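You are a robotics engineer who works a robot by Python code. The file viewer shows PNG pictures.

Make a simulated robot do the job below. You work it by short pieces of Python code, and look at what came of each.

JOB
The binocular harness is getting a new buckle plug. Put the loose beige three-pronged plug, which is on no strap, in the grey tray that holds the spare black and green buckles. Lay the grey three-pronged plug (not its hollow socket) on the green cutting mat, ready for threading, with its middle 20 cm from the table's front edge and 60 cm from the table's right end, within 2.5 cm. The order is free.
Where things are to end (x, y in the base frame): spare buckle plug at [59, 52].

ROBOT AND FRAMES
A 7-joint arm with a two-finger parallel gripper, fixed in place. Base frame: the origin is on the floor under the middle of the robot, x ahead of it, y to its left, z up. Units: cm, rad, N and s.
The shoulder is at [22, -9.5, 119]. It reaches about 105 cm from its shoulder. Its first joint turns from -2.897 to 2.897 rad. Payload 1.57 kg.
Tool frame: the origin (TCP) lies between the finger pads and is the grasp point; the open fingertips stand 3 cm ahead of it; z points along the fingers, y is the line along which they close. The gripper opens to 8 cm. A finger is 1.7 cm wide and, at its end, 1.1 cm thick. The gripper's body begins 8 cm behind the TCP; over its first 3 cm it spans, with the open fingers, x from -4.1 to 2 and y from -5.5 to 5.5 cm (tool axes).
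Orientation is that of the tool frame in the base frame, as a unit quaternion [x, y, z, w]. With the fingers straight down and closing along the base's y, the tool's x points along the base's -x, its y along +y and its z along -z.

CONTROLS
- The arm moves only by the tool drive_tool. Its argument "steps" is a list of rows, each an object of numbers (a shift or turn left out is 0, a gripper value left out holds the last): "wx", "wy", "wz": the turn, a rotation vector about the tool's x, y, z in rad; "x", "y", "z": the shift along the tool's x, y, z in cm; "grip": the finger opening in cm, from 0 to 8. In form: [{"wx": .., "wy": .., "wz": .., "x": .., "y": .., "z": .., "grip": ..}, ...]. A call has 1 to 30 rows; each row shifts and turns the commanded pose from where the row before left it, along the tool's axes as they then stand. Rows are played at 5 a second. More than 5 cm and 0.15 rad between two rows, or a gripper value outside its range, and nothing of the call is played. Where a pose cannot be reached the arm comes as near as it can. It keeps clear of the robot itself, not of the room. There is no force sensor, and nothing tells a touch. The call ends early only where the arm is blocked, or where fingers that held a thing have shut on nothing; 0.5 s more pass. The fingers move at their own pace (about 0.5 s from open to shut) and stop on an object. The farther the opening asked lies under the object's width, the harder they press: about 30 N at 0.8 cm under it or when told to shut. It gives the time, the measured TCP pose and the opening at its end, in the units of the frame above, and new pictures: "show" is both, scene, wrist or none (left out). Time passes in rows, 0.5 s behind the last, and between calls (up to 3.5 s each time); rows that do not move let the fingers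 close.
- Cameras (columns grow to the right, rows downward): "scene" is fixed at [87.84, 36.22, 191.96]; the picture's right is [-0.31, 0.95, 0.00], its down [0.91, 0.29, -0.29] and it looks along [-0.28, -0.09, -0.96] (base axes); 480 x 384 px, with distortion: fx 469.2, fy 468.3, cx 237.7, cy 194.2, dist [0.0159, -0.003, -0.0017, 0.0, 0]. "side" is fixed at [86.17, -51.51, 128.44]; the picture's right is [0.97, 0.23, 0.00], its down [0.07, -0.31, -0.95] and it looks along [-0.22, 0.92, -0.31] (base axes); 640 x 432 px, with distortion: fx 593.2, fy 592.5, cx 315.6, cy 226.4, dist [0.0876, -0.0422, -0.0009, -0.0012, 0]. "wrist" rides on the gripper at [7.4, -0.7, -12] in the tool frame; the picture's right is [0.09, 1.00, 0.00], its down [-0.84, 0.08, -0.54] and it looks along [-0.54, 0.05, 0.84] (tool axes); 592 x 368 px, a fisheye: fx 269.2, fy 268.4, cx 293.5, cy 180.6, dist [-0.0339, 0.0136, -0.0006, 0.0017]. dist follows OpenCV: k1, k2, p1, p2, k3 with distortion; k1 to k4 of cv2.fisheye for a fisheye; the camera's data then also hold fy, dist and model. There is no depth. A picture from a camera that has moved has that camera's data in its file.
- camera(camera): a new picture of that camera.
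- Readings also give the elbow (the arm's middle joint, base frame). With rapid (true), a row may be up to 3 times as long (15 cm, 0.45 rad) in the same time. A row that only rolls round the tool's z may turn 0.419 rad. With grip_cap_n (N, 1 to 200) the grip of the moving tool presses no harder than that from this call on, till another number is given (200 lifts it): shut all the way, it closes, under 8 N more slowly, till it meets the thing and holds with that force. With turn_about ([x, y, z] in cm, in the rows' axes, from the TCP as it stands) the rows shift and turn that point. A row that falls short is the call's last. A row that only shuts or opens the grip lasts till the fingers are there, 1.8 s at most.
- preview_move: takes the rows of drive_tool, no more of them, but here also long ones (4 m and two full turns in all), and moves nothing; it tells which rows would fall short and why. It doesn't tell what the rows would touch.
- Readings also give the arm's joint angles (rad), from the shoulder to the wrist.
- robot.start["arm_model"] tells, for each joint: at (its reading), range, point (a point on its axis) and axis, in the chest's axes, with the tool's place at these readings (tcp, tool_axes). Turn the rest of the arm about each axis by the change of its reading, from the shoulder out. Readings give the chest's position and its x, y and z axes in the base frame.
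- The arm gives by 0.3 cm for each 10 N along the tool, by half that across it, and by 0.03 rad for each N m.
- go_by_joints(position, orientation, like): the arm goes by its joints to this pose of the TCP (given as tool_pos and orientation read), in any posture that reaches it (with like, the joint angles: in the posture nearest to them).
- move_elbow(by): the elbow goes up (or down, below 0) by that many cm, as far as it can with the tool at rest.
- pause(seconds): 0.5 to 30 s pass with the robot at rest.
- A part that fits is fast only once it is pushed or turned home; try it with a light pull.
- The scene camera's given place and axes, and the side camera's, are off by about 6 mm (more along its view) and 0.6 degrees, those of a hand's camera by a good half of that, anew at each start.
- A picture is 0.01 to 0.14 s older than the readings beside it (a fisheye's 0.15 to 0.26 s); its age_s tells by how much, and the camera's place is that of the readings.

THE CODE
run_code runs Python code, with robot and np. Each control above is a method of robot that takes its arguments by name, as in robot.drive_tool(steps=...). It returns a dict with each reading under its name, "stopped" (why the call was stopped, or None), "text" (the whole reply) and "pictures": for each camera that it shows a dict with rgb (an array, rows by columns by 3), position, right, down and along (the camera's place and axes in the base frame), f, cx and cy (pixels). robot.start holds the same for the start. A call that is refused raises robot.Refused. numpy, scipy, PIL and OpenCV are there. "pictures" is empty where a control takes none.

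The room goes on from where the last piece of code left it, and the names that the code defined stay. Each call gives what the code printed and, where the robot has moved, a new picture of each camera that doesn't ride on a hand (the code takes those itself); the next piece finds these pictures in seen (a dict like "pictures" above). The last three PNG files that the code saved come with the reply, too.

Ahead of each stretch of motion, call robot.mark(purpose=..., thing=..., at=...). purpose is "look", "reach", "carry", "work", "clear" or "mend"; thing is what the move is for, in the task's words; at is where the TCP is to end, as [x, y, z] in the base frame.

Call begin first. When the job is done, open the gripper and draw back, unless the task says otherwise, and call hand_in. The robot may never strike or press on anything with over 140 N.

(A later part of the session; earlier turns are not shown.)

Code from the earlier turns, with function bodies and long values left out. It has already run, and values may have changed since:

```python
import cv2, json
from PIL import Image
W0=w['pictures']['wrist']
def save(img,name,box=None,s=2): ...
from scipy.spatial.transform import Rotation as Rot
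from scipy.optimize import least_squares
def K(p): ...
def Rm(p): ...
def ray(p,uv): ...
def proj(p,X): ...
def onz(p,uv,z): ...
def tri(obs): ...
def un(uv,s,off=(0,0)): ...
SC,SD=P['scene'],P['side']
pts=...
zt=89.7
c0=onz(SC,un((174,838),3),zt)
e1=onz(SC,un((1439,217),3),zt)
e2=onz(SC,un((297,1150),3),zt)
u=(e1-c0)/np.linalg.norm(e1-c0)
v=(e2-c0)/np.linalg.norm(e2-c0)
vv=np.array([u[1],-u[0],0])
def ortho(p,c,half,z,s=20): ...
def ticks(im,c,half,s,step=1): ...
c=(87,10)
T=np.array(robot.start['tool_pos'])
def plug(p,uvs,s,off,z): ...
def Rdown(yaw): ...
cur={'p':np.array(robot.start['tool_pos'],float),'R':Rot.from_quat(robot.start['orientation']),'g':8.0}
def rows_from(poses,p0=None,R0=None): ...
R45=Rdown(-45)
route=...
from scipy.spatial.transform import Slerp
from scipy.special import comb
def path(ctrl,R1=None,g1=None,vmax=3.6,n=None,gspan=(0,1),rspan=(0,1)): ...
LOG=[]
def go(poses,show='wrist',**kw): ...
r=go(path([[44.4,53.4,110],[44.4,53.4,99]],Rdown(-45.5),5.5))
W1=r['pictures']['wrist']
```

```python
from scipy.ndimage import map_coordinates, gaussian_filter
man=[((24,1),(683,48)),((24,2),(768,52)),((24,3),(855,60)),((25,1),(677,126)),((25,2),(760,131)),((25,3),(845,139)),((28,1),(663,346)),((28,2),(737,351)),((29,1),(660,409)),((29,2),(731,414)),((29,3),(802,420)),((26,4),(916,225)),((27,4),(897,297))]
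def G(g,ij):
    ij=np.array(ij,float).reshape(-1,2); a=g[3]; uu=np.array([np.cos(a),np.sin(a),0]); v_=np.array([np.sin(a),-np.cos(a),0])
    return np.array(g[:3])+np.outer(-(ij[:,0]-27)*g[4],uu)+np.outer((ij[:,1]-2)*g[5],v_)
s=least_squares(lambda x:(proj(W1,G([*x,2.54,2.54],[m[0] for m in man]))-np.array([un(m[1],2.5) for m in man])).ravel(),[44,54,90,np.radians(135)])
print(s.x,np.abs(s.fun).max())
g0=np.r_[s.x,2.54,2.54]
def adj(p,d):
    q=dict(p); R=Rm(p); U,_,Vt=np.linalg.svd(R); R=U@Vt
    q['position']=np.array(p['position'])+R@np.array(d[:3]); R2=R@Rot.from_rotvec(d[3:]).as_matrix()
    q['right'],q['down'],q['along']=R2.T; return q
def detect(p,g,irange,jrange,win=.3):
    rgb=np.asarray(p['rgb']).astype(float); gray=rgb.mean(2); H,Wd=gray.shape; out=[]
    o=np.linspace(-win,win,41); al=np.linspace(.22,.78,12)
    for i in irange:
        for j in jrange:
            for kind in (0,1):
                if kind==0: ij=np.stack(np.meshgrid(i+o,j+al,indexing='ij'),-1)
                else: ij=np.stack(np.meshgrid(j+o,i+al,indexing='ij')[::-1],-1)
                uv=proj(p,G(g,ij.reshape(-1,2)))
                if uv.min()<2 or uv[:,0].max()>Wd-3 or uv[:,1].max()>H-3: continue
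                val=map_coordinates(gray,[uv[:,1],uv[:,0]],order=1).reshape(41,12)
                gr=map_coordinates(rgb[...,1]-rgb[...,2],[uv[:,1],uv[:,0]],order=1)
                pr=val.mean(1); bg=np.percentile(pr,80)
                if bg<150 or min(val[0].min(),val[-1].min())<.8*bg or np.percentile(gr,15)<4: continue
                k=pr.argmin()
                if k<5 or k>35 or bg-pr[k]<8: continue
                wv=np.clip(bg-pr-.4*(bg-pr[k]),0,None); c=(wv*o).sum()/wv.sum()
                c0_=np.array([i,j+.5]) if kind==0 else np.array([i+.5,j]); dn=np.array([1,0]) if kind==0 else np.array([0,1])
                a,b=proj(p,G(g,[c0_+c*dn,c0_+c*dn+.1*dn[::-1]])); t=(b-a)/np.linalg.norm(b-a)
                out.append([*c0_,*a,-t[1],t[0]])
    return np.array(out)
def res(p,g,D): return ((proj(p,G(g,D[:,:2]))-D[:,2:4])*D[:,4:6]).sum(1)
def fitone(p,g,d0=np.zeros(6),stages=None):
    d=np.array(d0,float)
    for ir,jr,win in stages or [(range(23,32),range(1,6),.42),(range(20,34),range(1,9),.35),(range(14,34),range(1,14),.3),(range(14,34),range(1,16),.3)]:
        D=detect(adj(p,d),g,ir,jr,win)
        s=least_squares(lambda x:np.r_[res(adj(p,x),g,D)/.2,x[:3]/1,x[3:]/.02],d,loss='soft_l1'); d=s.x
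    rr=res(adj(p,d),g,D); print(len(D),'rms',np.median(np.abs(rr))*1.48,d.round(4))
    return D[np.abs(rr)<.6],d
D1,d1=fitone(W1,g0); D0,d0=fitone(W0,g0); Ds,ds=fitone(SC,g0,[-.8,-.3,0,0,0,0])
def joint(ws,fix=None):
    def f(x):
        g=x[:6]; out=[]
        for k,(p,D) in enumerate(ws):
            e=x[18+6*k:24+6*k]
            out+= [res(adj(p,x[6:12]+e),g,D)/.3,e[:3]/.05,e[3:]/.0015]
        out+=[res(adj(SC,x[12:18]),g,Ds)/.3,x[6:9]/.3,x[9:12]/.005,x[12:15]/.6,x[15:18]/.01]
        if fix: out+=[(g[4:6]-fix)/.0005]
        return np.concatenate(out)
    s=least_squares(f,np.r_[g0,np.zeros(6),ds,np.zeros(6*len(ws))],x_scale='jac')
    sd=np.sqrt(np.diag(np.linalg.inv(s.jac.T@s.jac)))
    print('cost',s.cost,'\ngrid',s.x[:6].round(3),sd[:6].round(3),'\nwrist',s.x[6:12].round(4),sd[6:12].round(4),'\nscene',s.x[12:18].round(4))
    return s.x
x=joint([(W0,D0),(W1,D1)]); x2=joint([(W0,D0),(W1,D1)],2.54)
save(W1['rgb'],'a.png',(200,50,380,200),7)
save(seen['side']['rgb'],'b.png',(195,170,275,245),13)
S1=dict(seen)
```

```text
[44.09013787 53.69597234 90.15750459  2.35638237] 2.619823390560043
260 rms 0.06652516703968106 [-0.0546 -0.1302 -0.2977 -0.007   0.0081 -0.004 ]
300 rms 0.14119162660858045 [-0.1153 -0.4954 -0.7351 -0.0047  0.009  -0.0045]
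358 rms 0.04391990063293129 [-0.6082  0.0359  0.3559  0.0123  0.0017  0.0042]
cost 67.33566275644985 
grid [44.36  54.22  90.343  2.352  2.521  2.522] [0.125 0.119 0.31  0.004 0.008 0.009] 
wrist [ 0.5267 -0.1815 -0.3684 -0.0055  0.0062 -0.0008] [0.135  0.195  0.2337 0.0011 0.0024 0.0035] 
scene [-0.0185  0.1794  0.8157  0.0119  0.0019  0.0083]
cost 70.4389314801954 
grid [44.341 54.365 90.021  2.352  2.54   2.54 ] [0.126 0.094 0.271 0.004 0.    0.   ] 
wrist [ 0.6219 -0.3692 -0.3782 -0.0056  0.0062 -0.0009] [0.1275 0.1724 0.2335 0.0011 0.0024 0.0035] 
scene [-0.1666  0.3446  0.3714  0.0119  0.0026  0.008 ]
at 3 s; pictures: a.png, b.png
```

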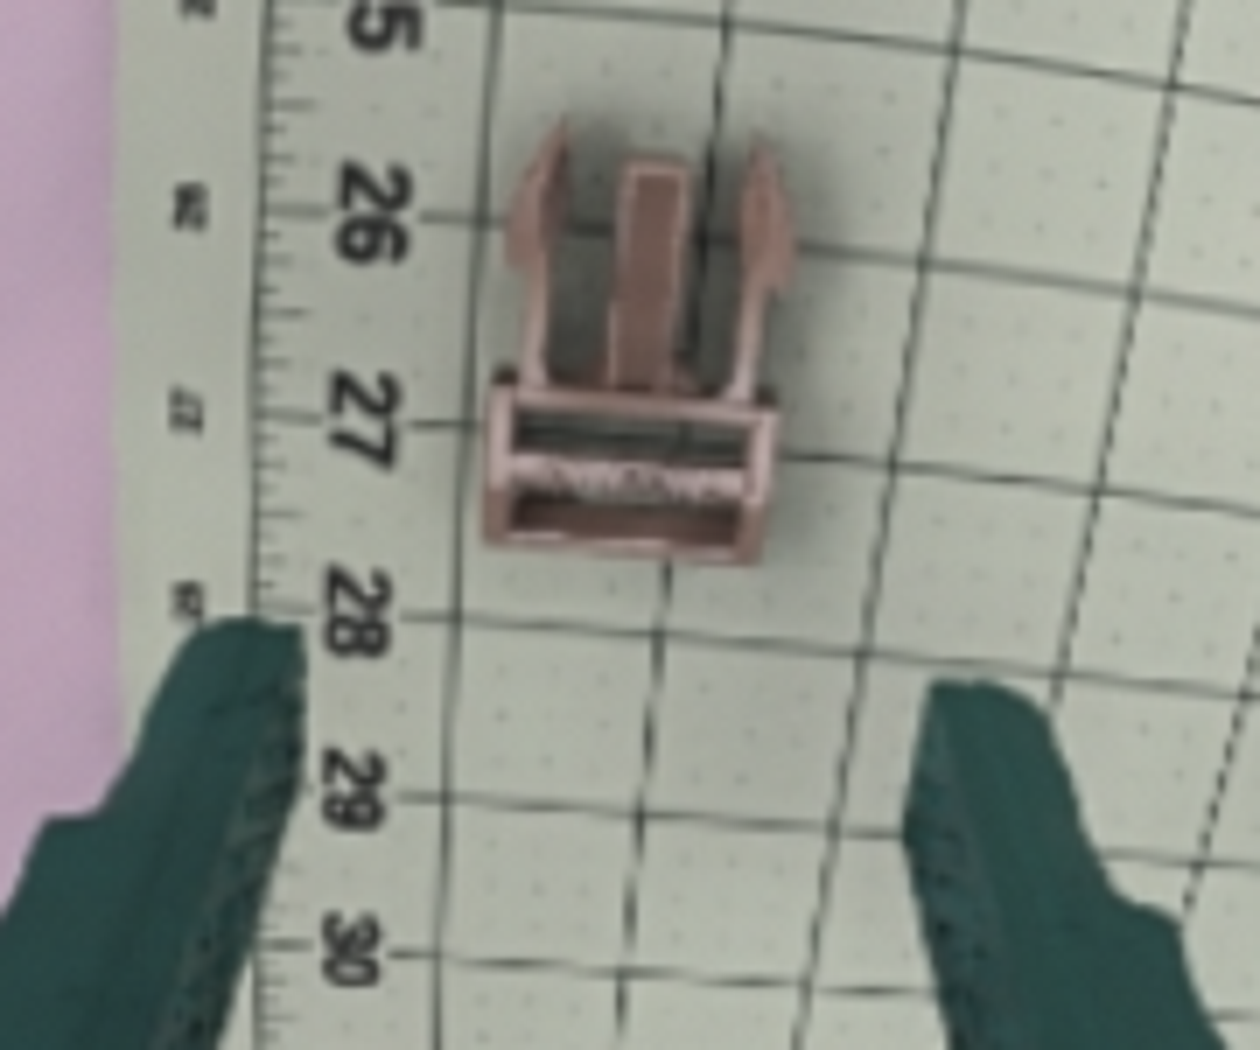

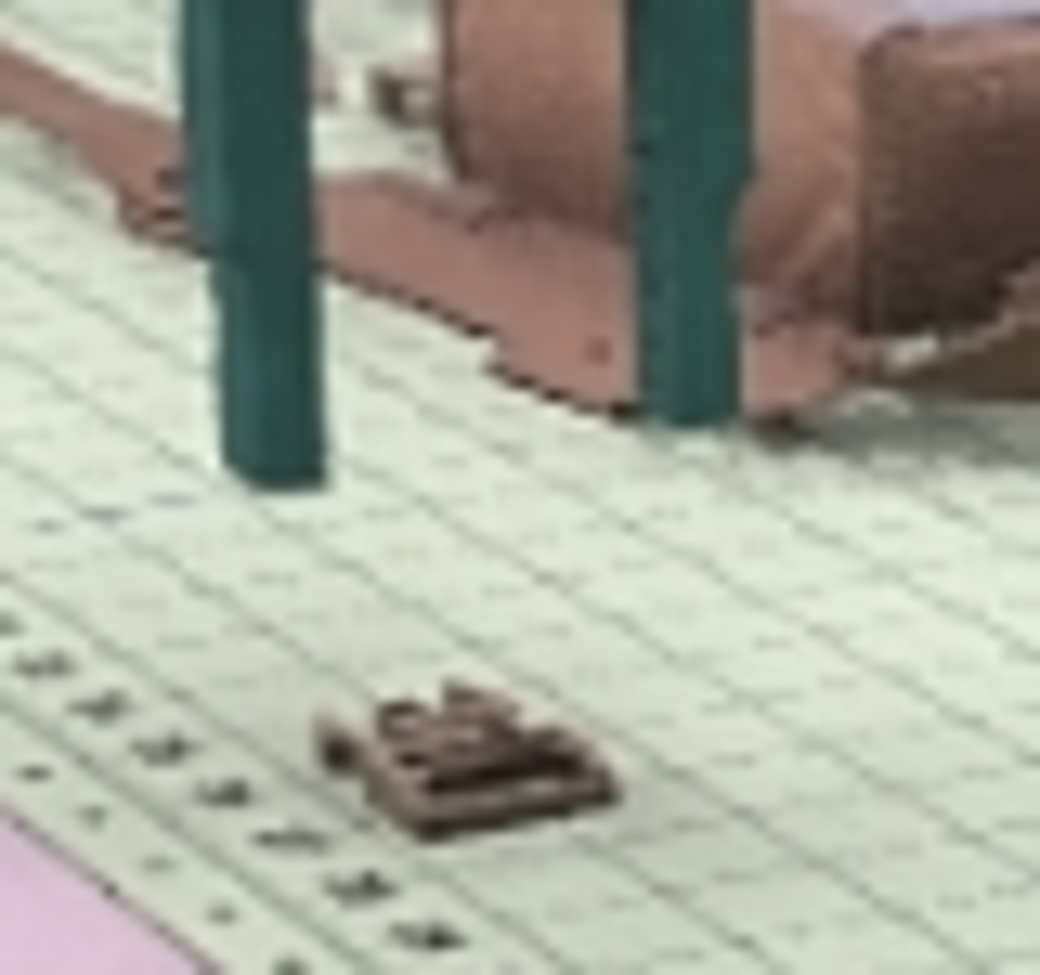

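```python
r1=LOG[0]; T1=np.array(r1['tool_pos']); R1=Rot.from_quat(r1['orientation'])
print('cam in tool',R1.inv().apply(W1['position']-T1))
for xx in (.85,0,-.85):
    print(xx,((proj(W1,T1+R1.apply([[xx,-2.755,3],[xx,2.755,3]]))-[200,50]+.5)*7-.5).round(0).tolist(),((proj(adj(W1,x2[6:12]),T1+R1.apply([[xx,-2.755,3],[xx,2.755,3]]))-[200,50]+.5)*7-.5).round(0).tolist())
g2=x2[:6]
def overlay(p,g,box,s,ir,jr):
    im=np.array(Image.fromarray(np.asarray(p['rgb']).astype(np.uint8)).crop(box).resize(((box[2]-box[0])*s,(box[3]-box[1])*s),Image.BICUBIC))
    for q in (proj(p,G(g,[(i,j) for i in ir for j in jr]))-box[:2]+.5)*s-.5: cv2.circle(im,(int(round(q[0])),int(round(q[1]))),2,(255,0,0),-1)
    return im
save(overlay(SD,g2,(180,190,440,290),6,range(18,36),range(0,14)),'a.png',s=1)
save(overlay(adj(SC,x2[12:18]),g2,(255,110,480,300),6,range(18,36),range(0,14)),'b.png',s=1)
save(np.vstack([W0['rgb'][125:200,180:400],W1['rgb'][125:200,180:400]]),'c.png',s=7)
```

```text
cam in tool [  7.25735953  -0.78201909 -12.21019569]
0.85 [[366.0, 573.0], [988.0, 626.0]] [[292.0, 611.0], [902.0, 661.0]]
0 [[364.0, 660.0], [972.0, 711.0]] [[292.0, 695.0], [888.0, 744.0]]
-0.85 [[362.0, 743.0], [956.0, 792.0]] [[292.0, 776.0], [874.0, 822.0]]
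at 3 s; pictures: a.png, b.png, c.png
```

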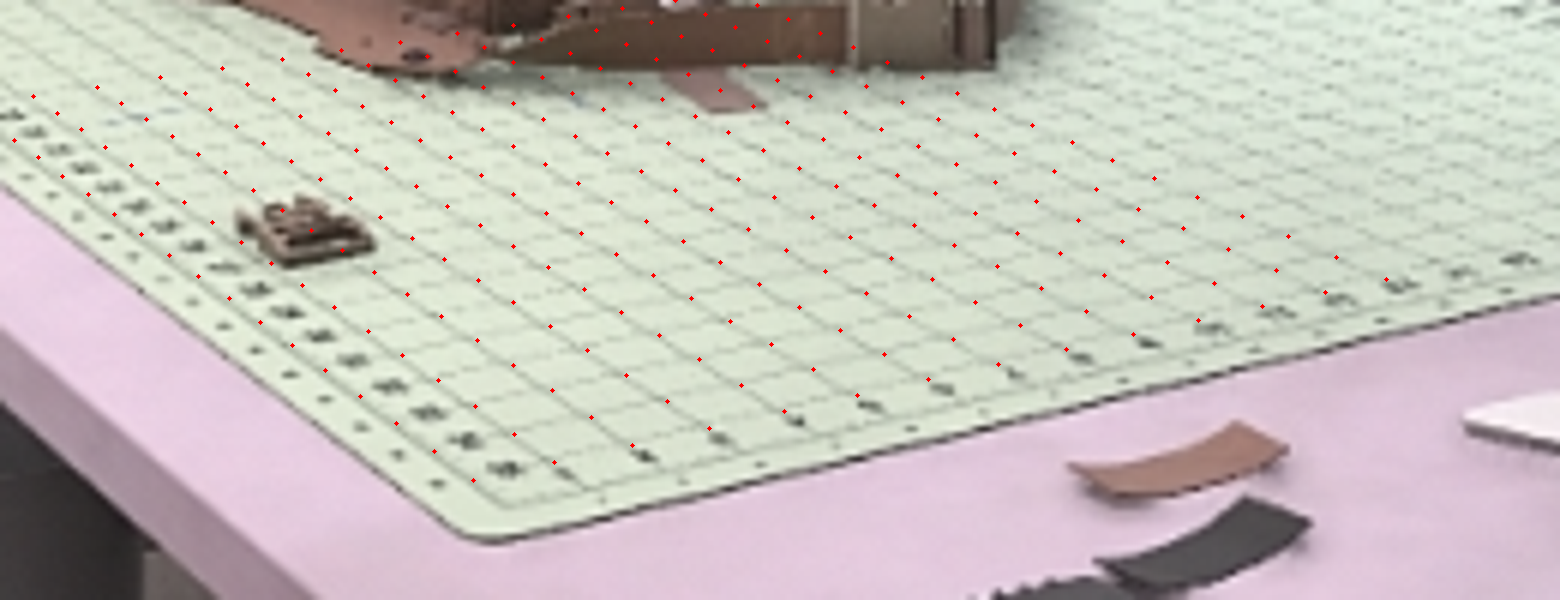

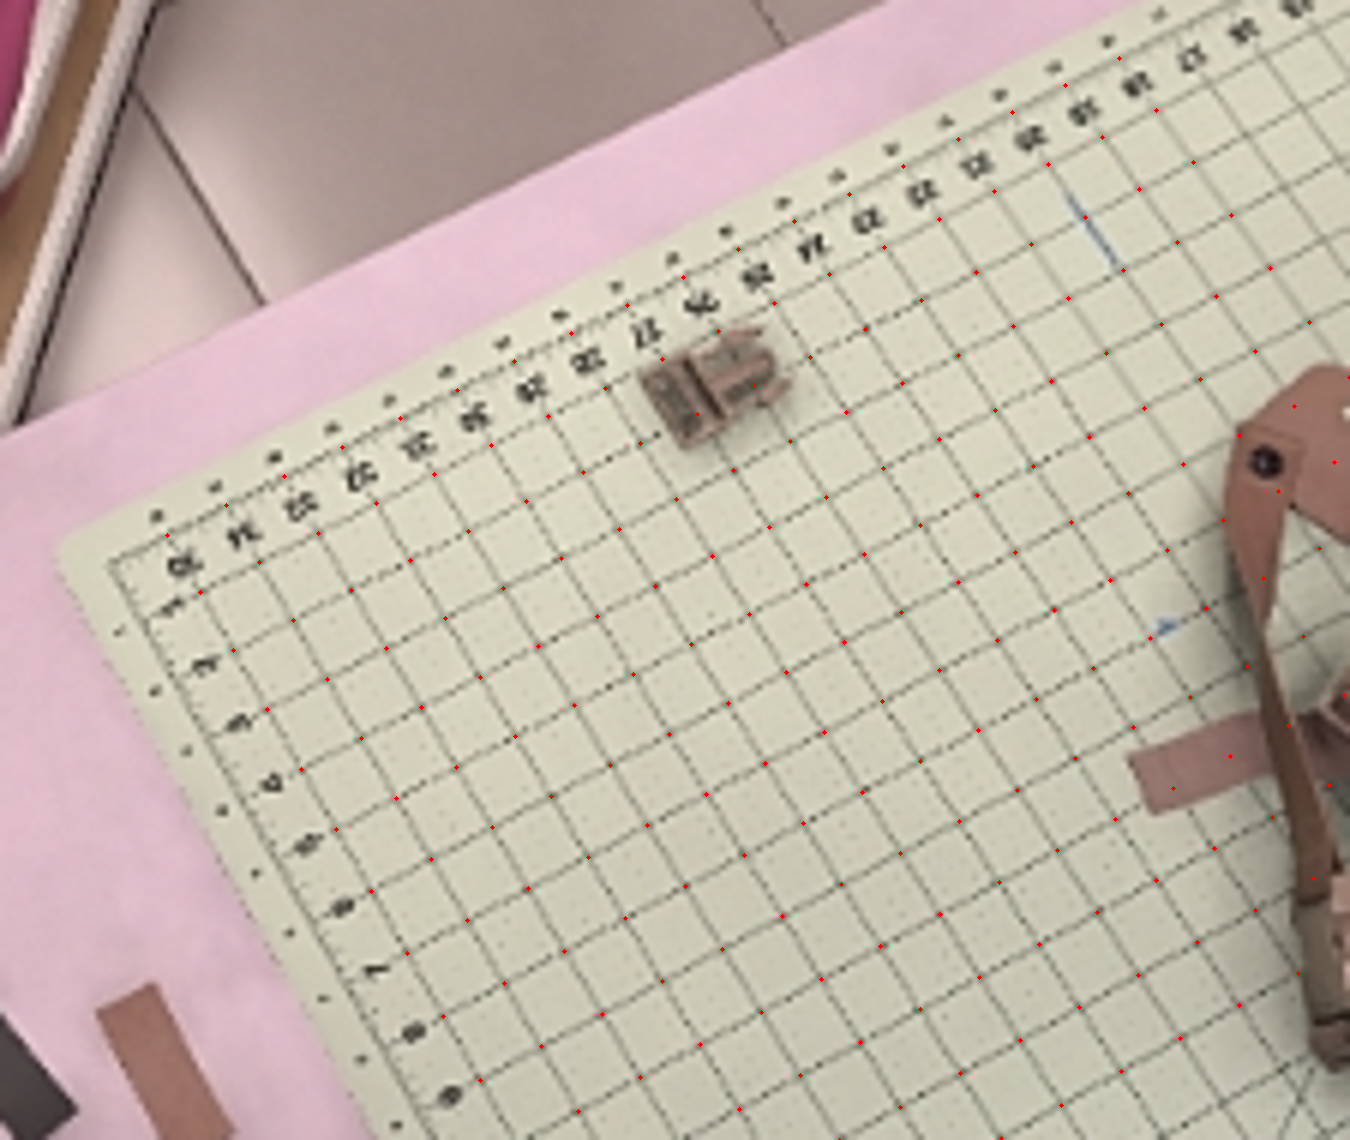

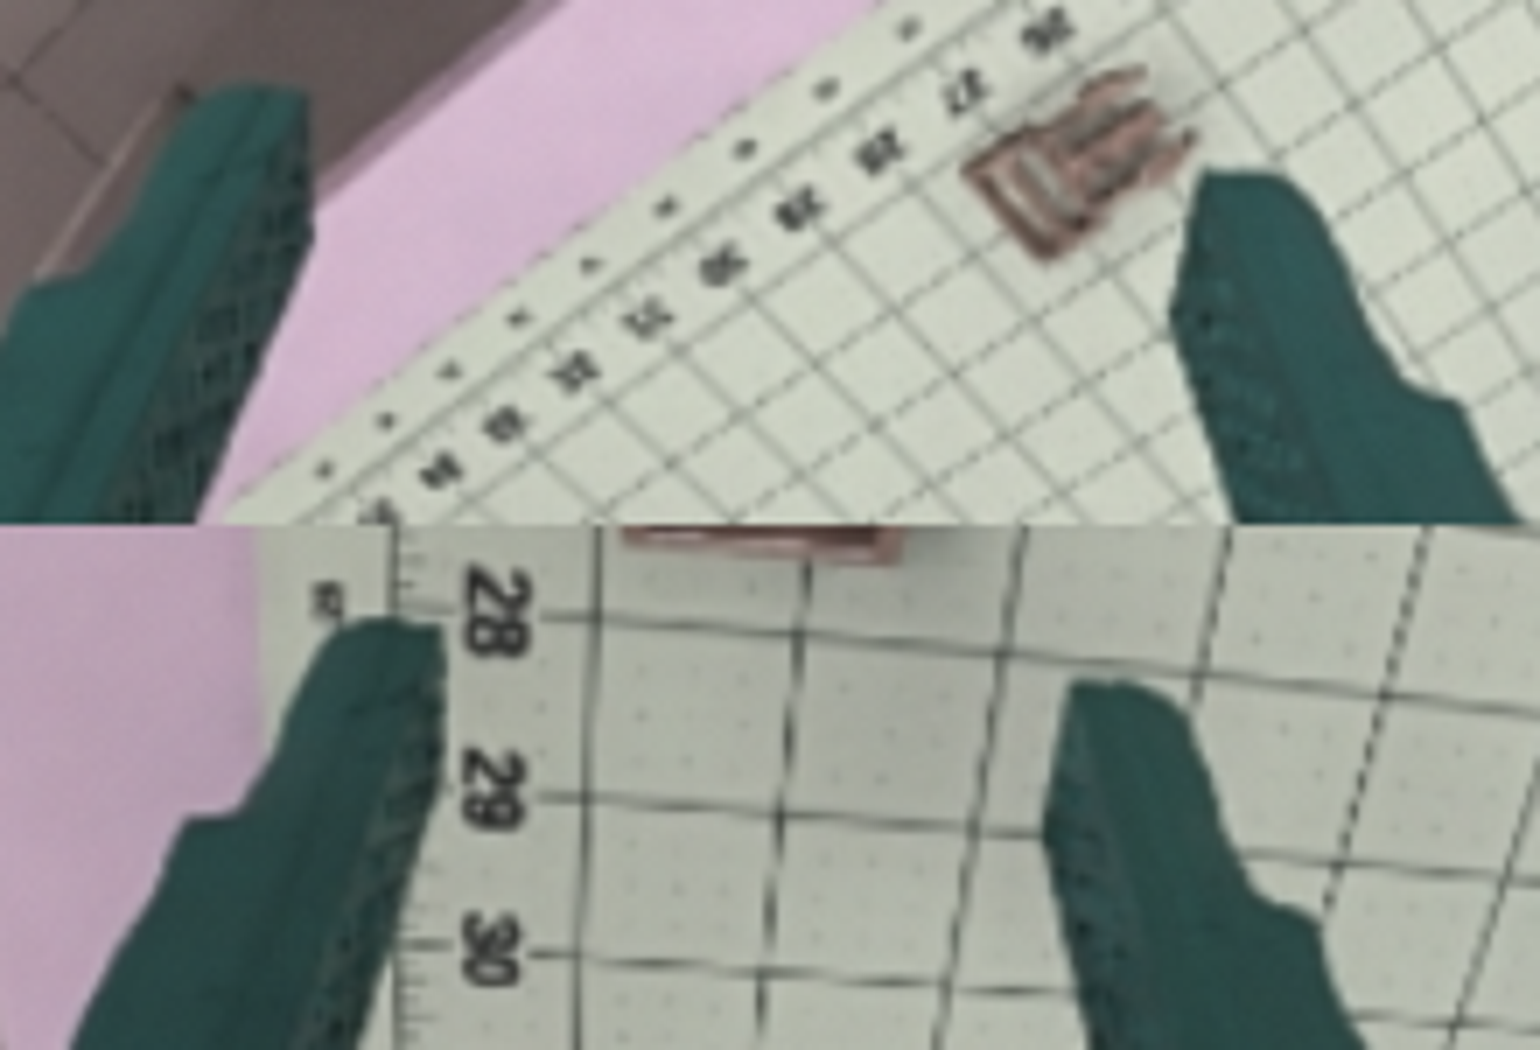

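```python
Dd,dd=fitone(SD,g2,stages=[(range(26,35),range(1,10),.42),(range(22,35),range(1,14),.35),(range(22,35),range(1,18),.3)])
Rc=Rot.from_matrix(np.linalg.svd(Rm(W1))[0]@np.linalg.svd(Rm(W1))[2]); Rct=R1.inv()*Rc; print(Rct.as_matrix().T.round(3))
def wcam(T,R,d):
    q=dict(W1); q['position']=T+R.apply([7.4,-.7,-12]); q['right'],q['down'],q['along']=(R*Rct).as_matrix().T
    return adj(q,d)
tipobs=[((1,-3.995),(307,92)),((-1,-3.995),(314,238)),((1,3.995),(1201,170)),((-1,3.995),(1170,312)),((1,-2.755),(442,103)),((1,2.755),(1071,160)),((-1,2.755),(1044,300))]
views=[dict(T=np.array(robot.start['tool_pos']),R=Rot.from_quat(robot.start['orientation']),W=W0,D=D0,side=[([0,-4.5,3],un((324,256),2.5)),([0,4.5,3],un((388,243),2.5))],scene=[([0,-4.5,3],un((1070,156),3)),([0,4.5,3],un((1218,193),3))]),
       dict(T=T1,R=R1,W=W1,D=D1,side=[([0,-3.25,3],un((274.5,474.5),13,(195,170))),([0,3.25,3],un((688.5,412.5),13,(195,170)))],scene=[])]
def joint2(views,ssd=.02):
    n=len(views)
    def pose(x,k): e=x[25+6*k:31+6*k]; return views[k]['T']+e[:3],Rot.from_rotvec(e[3:])*views[k]['R']
    def f(x):
        g=x[:6]; out=[]; sc=adj(SC,x[12:18]); sd=adj(SD,x[18:24])
        for k,V in enumerate(views):
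            e=x[25+6*k:31+6*k]; T,R=pose(x,k)
            out+=[e[:3]/.1,e[3:]/.003]
            if V['D'] is not None: out.append(res(wcam(T,R,x[6:12]),g,V['D'])/.3)
            for a,uv in V['side']: out.append((proj(sd,T+R.apply(a))[0]-uv)/.6)
            for a,uv in V['scene']: out.append((proj(sc,T+R.apply(a))[0]-uv)/1.2)
        wc=wcam(np.zeros(3),Rot.identity(),x[6:12])
        for (sg,y),uv in tipobs: out.append((proj(wc,[sg*x[24],y,3])[0]-un(uv,7,(180,125)))/.7)
        out+=[res(sc,g,Ds)/.3,res(sd,g,Dd)/.4,x[6:9]/.35,x[9:12]/.007,x[12:15]/.6,x[15:18]/.01,x[18:21]/.6,x[21:24]/.01,(g[4:6]-2.54)/ssd]
        return np.concatenate(out)
    s=least_squares(f,np.r_[x2[:18],dd,.75,np.zeros(6*n)],x_scale='jac'); x=s.x
    sd=np.sqrt(np.diag(np.linalg.inv(s.jac.T@s.jac)))
    np.set_printoptions(suppress=True)
    print('cost',s.cost,'\ngrid',x[:6].round(3),sd[:6].round(3),'\nwrist',x[6:12].round(4),'\nscene',x[12:18].round(4),'\nside',x[18:24].round(4),x[24],'\n',x[25:].reshape(-1,6).round(3))
    print('tip over mat',[round(pose(x,k)[0][2]-3-x[2],2) for k in range(n)])
    return x,[pose(x,k) for k in range(n)]
X,PS=joint2(views); X,PS=joint2(views,.001)
SCa,SDa=adj(SC,X[12:18]),adj(SD,X[18:24]); W1a=wcam(*PS[1],X[6:12])
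zm=X[2]
plug(W1a,[(484,545),(760,566),(565,125),(760,145)],7,(200,50),zm+.5)
plug(SCa,[(265,440),(385,640),(595,322),(672,455)],16,(345,145),zm+.5)
print('bar',tri([(W1a,un((632,400),7,(200,50))),(SCa,un((462,465),16,(345,145)))]))
for k,(a,b,c) in pts.items(): print(k,tri([(SCa,un(a,3)),(SDa,un(b,2.5))]))
```

```text
315 rms 0.0921330897583405 [-0.5468 -0.0874  0.1718 -0.0015  0.0076  0.0011]
[[ 0.093  0.996  0.   ]
 [-0.837  0.078 -0.541]
 [-0.539  0.05   0.841]]
cost 91.8953329395377 
grid [44.23  54.277 90.04   2.356  2.526  2.528] [0.079 0.076 0.099 0.003 0.006 0.006] 
wrist [ 0.3134 -0.2647 -0.2731 -0.0067  0.0077 -0.0037] 
scene [0.1741 0.2291 0.8468 0.0115 0.0004 0.0051] 
side [-0.3138 -0.1314  0.6215 -0.0017  0.0039  0.0003] 0.7466839613004587 
 [[-0.047 -0.071 -0.049  0.001 -0.001  0.001]
 [ 0.062  0.052  0.075  0.    -0.     0.   ]]
tip over mat [np.float64(26.22), np.float64(6.0)]
cost 94.5006081013266 
grid [44.263 54.306 89.928  2.356  2.539  2.54 ] [0.077 0.074 0.083 0.003 0.001 0.001] 
wrist [ 0.3171 -0.2607 -0.3403 -0.0068  0.0076 -0.0038] 
scene [-0.0184  0.3338  0.4181  0.0115  0.001   0.0051] 
side [-0.1848 -0.036   0.0623 -0.0017  0.0038  0.0004] 0.7499730166873986 
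 [[-0.087 -0.085 -0.001  0.001 -0.001  0.001]
 [ 0.087  0.083  0.015  0.    -0.    -0.   ]]
tip over mat [np.float64(26.38), np.float64(6.05)]
base [44.78 53.   90.43] tip [41.18 56.59 90.43] mid [42.98 54.79 90.43] len 5.09 w 3.27 tipw 2.13 head 135.1 edge 45.5
base [44.8  52.9  90.43] tip [41.21 56.6  90.43] mid [43.01 54.75 90.43] len 5.15 w 3.37 tipw 2.24 head 134.2 edge 43.3
bar (array([43.28, 54.43, 90.85]), [0.02, 0.02])
matcorner (array([56.77, 32.49, 89.81]), [0.14, 0.14])
beige (array([43.28, 54.6 , 90.47]), [0.08, 0.08])
grey (array([71.37, 23.63, 91.52]), [0.08, 0.08])
nb1 (array([70.04, 14.64, 90.84]), [0.02, 0.02])
nb2 (array([80.23, 25.06, 90.79]), [0.02, 0.02])
nb3 (array([63.19, 21.5 , 90.74]), [0.09, 0.09])
tray1 (array([75.47, 10.65, 91.65]), [0.03, 0.03])
tray2 (array([85.75, 20.9 , 91.48]), [0.01, 0.01])
tray3 (array([97.3 ,  9.3 , 91.52]), [0.02, 0.02])
tray4 (array([87.27, -0.96, 91.58]), [0.18, 0.18])
chalk (array([84.17, 47.33, 90.14]), [0.04, 0.04])
rivet (array([96.82, 18.18, 90.52]), [0.04, 0.04])
redtop (array([ 86.09,  35.21, 125.73]), [0.04, 0.04])
brownstrip (array([74.35, 41.84, 90.02]), [0.0, 0.0])
blackstrip (array([75.87, 36.05, 90.  ]), [0.05, 0.05])
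snap (array([39.95, 74.92, 90.73]), [0.04, 0.04])
at 3 s; pictures: none, as the robot has not moved
```

```python
robot.mark(purpose='reach',thing='loose beige three-pronged plug',at=[43.88,53.96,93.15])
r=go(path([[43.88,53.96,96.5],[43.88,53.96,93.15]],Rdown(-45),4.8,vmax=1.6))
W2=r['pictures']['wrist']
r=go([(cur['p'],cur['R'],0.0)],grip_cap_n=15)
W3=r['pictures']['wrist']
save(np.hstack([W2['rgb'][80:230,200:380],W3['rgb'][80:230,200:380]]),'a.png',s=4.5)
```

```text
time_s: 4.5
tool_pos: [43.79, 54.0, 93.75]
orientation: [0.385, 0.923, 0.002, 0.002]
width: 4.85
joint angles: [-1.367, 0.946, -0.199, 1.447, -0.01, 0.892, 1.642]
elbow: [30.38, 27.3, 141.35]
joints allow a turn about the tool's z of: [2.618, -5.236]
chest position: [22.08, 0.06, 118.86]
chest axes: [[1.0, 0.0, -0.0005], [0.0, 1.0, -0.0004], [0.0005, 0.0004, 1.0]]
stopped None cmd [43.88 53.96 93.15] rot err [-0.005 -0.002  0.005]
time_s: 6.9
tool_pos: [43.66, 53.82, 93.23]
orientation: [0.384, 0.923, 0.0, -0.001]
width: 0.0
joint angles: [-1.361, 0.953, -0.194, 1.447, -0.005, 0.888, 1.637]
elbow: [30.75, 27.34, 140.76]
joints allow a turn about the tool's z of: [2.618, -5.236]
chest position: [22.04, 0.07, 118.86]
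chest axes: [[1.0, 0.0, -0.0008], [0.0, 1.0, -0.0009], [0.0008, 0.0009, 1.0]]
stopped None cmd [43.88 53.96 93.15] rot err [0.001 0.002 0.003]
at 7 s; pictures: scene, side, a.png
```

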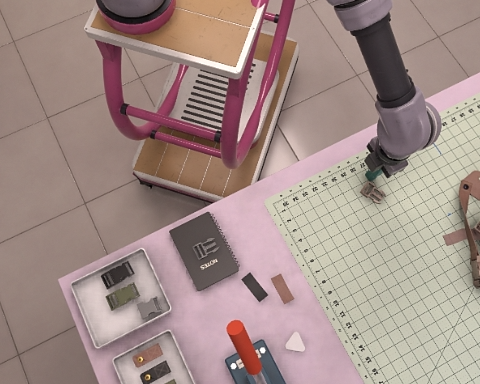

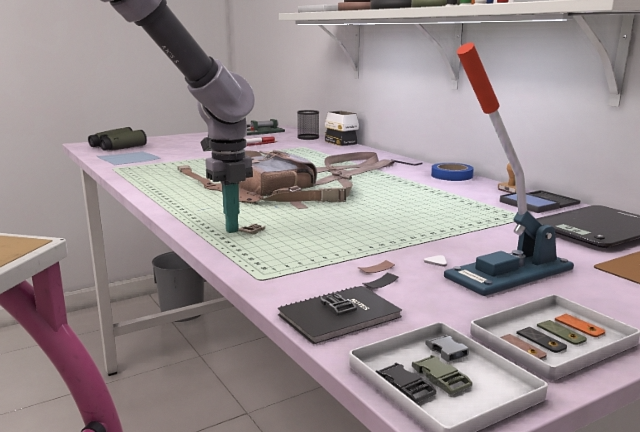

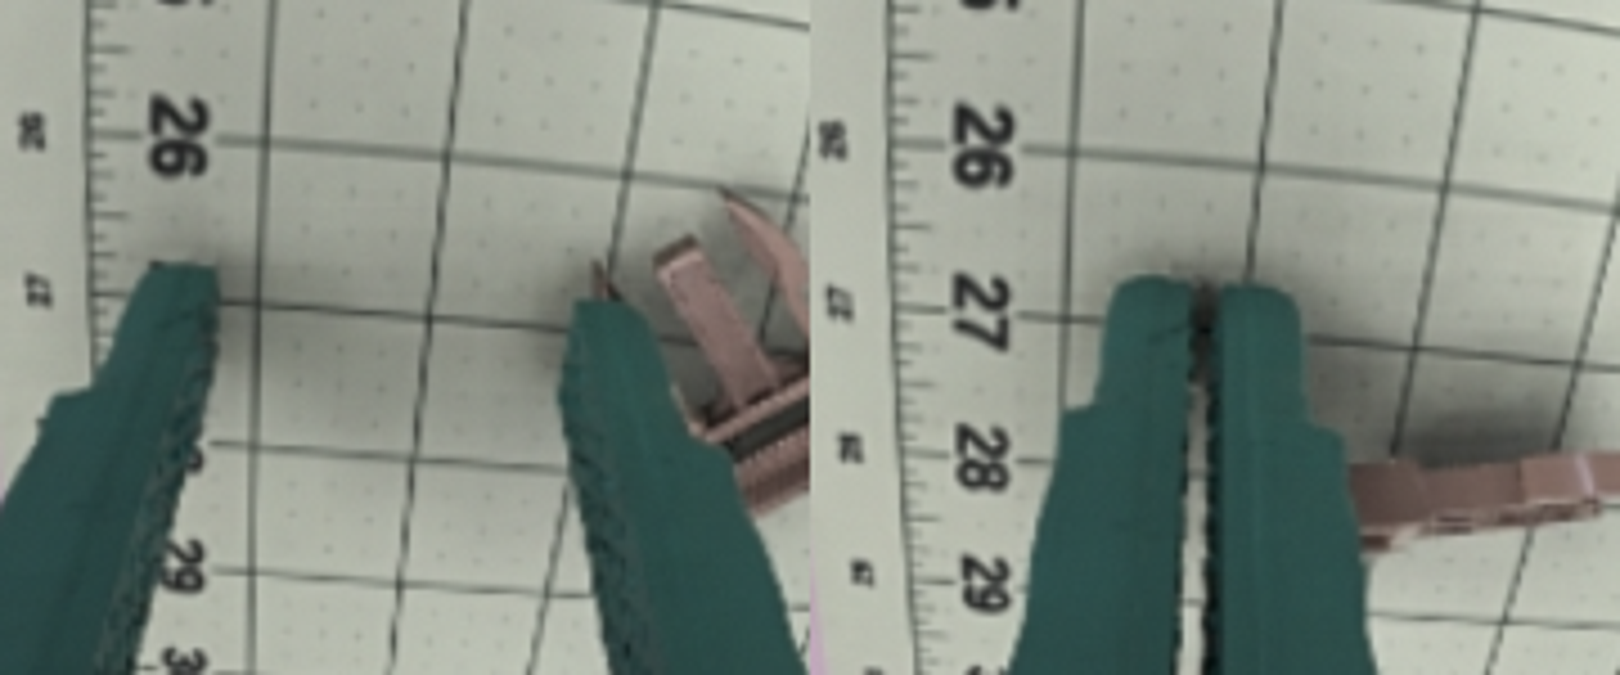

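```python
w=robot.camera(camera='wrist'); W4=w['pictures']['wrist']; print(w['text'],W4['position'],W3['position'],W2['position'],W2['age_s'],W3['age_s'])
sc=robot.camera(camera='scene')['pictures']['scene']; sd=robot.camera(camera='side')['pictures']['side']
save(np.vstack([np.hstack([W2['rgb'][40:300,150:480],W3['rgb'][40:300,150:480]]),np.hstack([W4['rgb'][40:300,150:480],W1['rgb'][40:300,150:480]])]),'a.png',s=2.6)
save(np.hstack([sc['rgb'][150:220,340:410],sd['rgb'][190:260,210:280]]),'b.png',s=12)
```

```text
taken [ 38.15  58.56 105.29] [ 38.15  58.56 105.29] [ 38.02  58.52 105.72] 0.186 0.197
at 7 s; pictures: a.png, b.png
```

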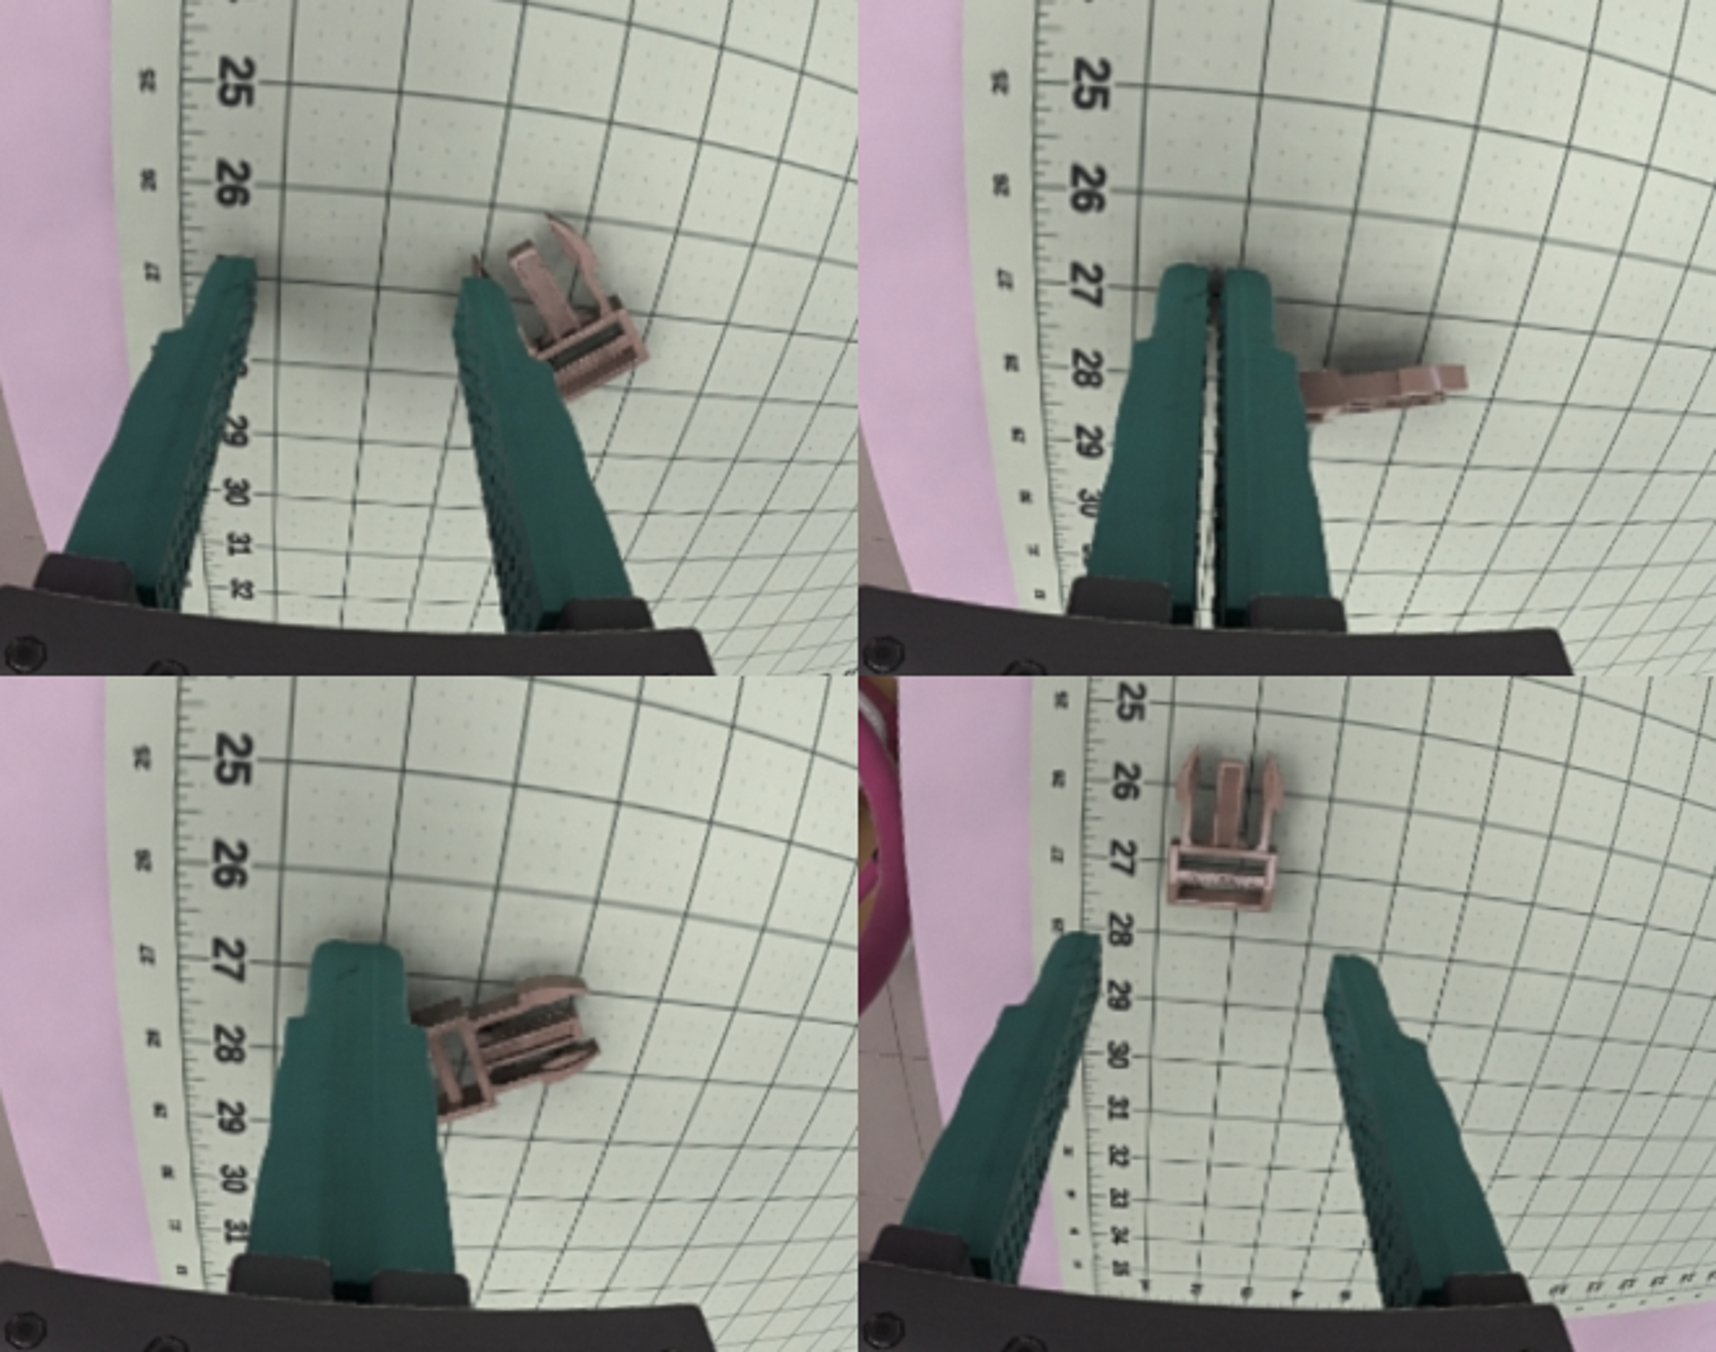

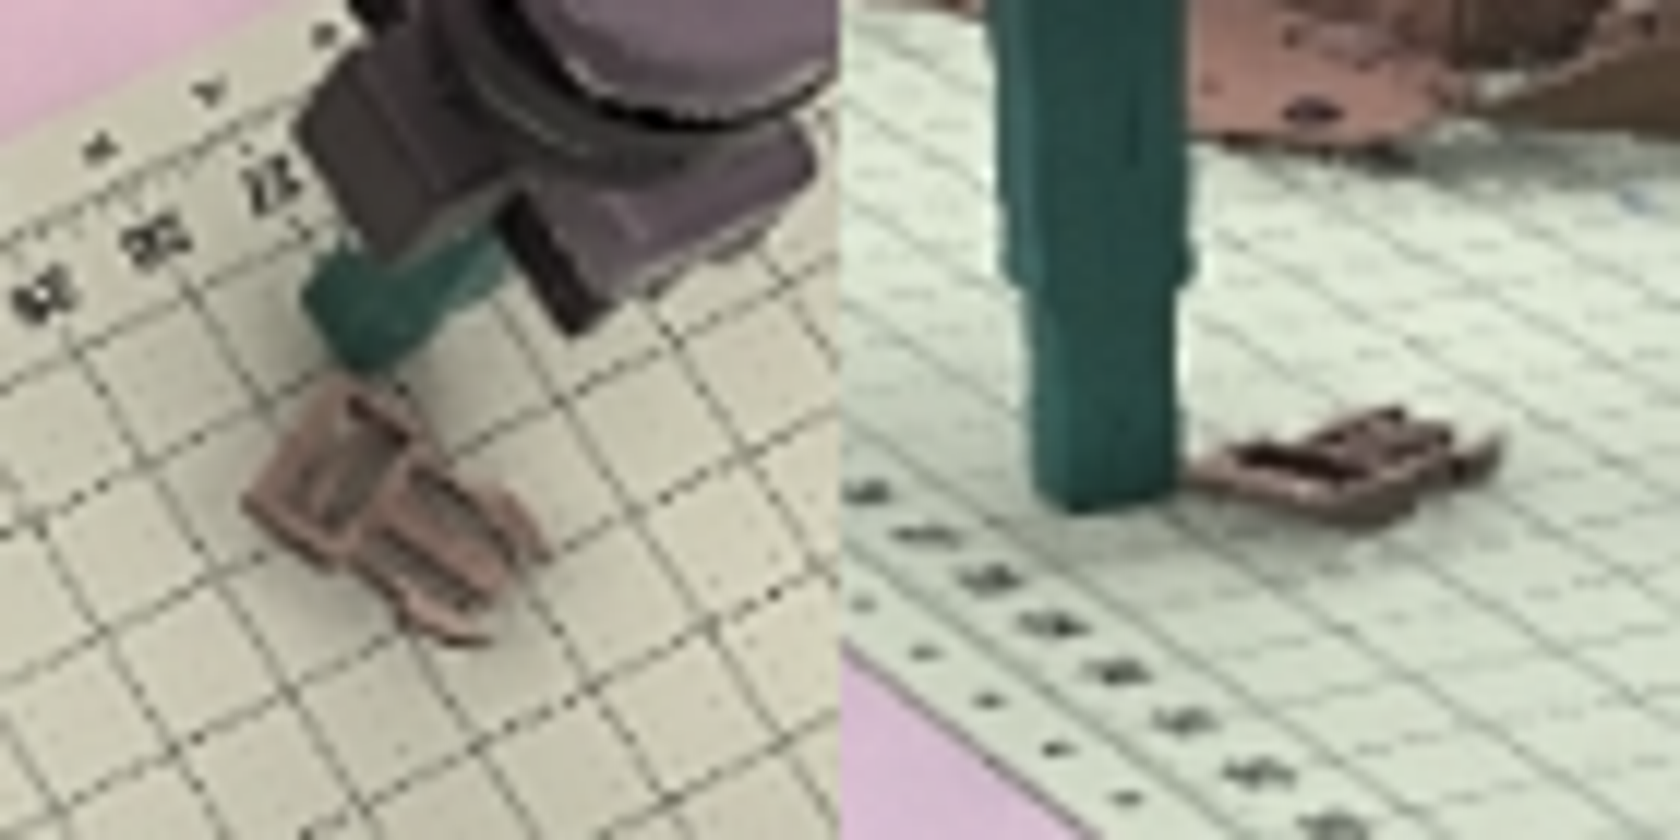

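```python
Xb=plug(SCa,[(332,372),(240,503),(552,558),(492,642)],12,(340,150),zm+.6)
r=LOG[-1]; W4a=wcam(np.array(r['tool_pos']),Rot.from_quat(r['orientation']),X[6:12]); W4a['rgb']=W4['rgb']
D4,d4=fitone(W4a,X[:6]); W4b=adj(W4a,d4); print('true-minus-read',W4b['position']-W4a['position'])
sca=dict(SCa,rgb=sc['rgb'])
c=(47,56)
save(np.hstack([ticks(ortho(p,c,6,zm+.7,60),c,6,60,1) for p in (sca,W4b)]),'a.png',s=1)
for yaw in (-113,67):
    print(robot.preview_move(steps=rows_from([([43.88,53.96,96],cur['R'],None),([47.3,54.8,97],Rdown(yaw),None),([47.3,54.8,93.2],Rdown(yaw),None)]))['text'])
```

```text
base [46.76 53.   90.53] tip [48.58 57.92 90.53] mid [47.67 55.46 90.53] len 5.25 w 3.26 tipw 2.08 head 69.7 edge -19.0
236 rms 0.056573891217596345 [ 0.1772 -0.0208  0.0026 -0.002   0.0022 -0.0004]
true-minus-read [ 0.10021932  0.14701496 -0.01296662]
every row is in reach
every row is in reach
at 7 s; pictures: scene, side, a.png
```

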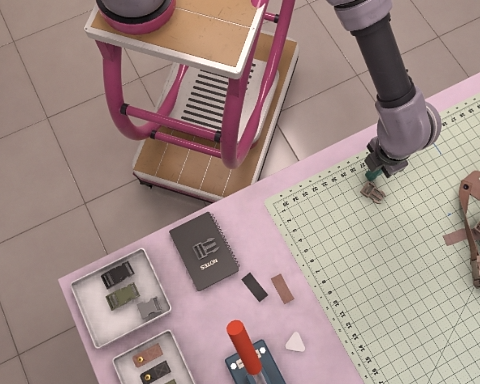

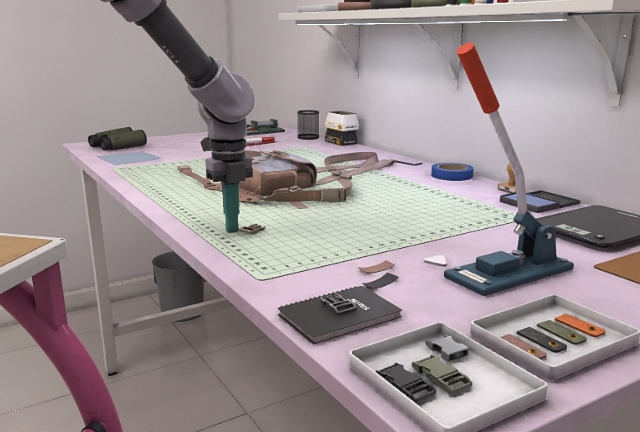

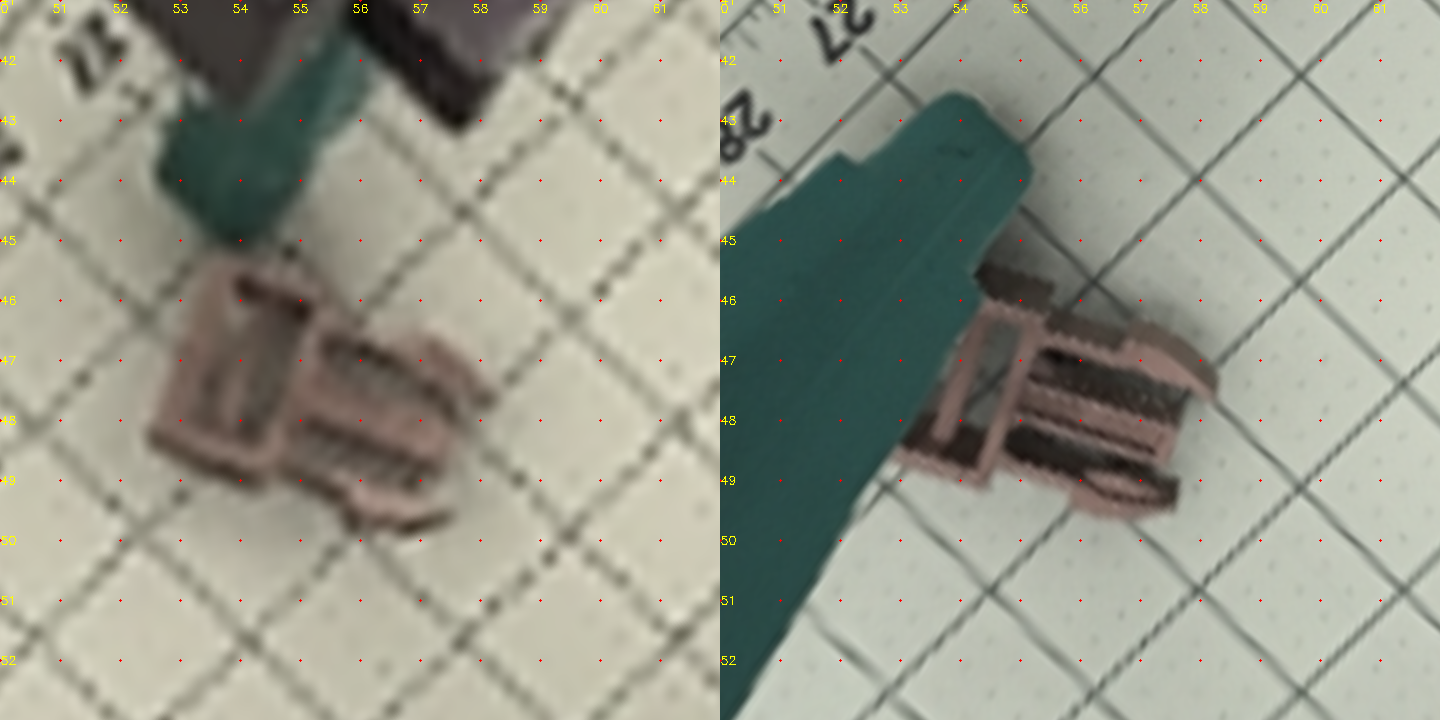

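```python
robot.mark(purpose='mend',thing='loose beige three-pronged plug',at=[47.3,54.35,93.15])
r=go(path([[43.88,53.96,98.5],[47.3,54.35,98.5],[47.3,54.35,95.3]],Rdown(-109),5.2,n=15,gspan=(.22,.7),rspan=(.16,1)))
def wfix(r,grid=True):
    p=wcam(np.array(r['tool_pos']),Rot.from_quat(r['orientation']),X[6:12]); p['rgb']=robot.camera(camera='wrist')['pictures']['wrist']['rgb']
    if grid:
        D,d=fitone(p,X[:6],stages=[(range(23,35),range(1,10),.42),(range(20,35),range(1,14),.3),(range(20,35),range(1,14),.3)]); q=adj(p,d); print('true-minus-read',(q['position']-p['position']).round(2)); return q
    return p
def feet(im,c,half,s,T,R,w):
    im=im.copy()
    for sg in (-1,1):
        Q=np.array(T)+R.apply([[-.85,sg*w/2,0],[.85,sg*w/2,0],[.85,sg*(w/2+1.1),0],[-.85,sg*(w/2+1.1),0]])
        cv2.polylines(im,[np.stack([(Q[:,1]-c[1]+half)*s,(Q[:,0]-c[0]+half)*s],1).astype(np.int32)],True,(0,0,255),1)
    return im
W5=wfix(r); save(W5['rgb'],'a.png',s=2)
save(feet(ticks(ortho(W5,c,6,zm+.8,60),c,6,60,1),c,6,60,cur['p'],cur['R'],5.2),'b.png',s=1)
```

```text
time_s: 10.6
tool_pos: [47.24, 54.24, 95.43]
orientation: [0.814, 0.58, 0.0, 0.0]
width: 5.18
joint angles: [-1.48, 0.998, -0.487, 1.384, 0.251, 1.042, 2.471]
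elbow: [27.56, 28.57, 139.81]
joints allow a turn about the tool's z of: [1.745, -6.283]
chest position: [22.04, 0.07, 118.86]
chest axes: [[1.0, 0.0, -0.0008], [0.0, 1.0, -0.001], [0.0008, 0.001, 1.0]]
stopped None cmd [47.3  54.35 95.3 ] rot err [0.    0.    0.001]
150 rms 0.04933503157264646 [ 0.1509 -0.1674  0.0027  0.0022 -0.002   0.0015]
true-minus-read [ 0.18  0.1  -0.09]
at 11 s; pictures: scene, side, a.png, b.png
```

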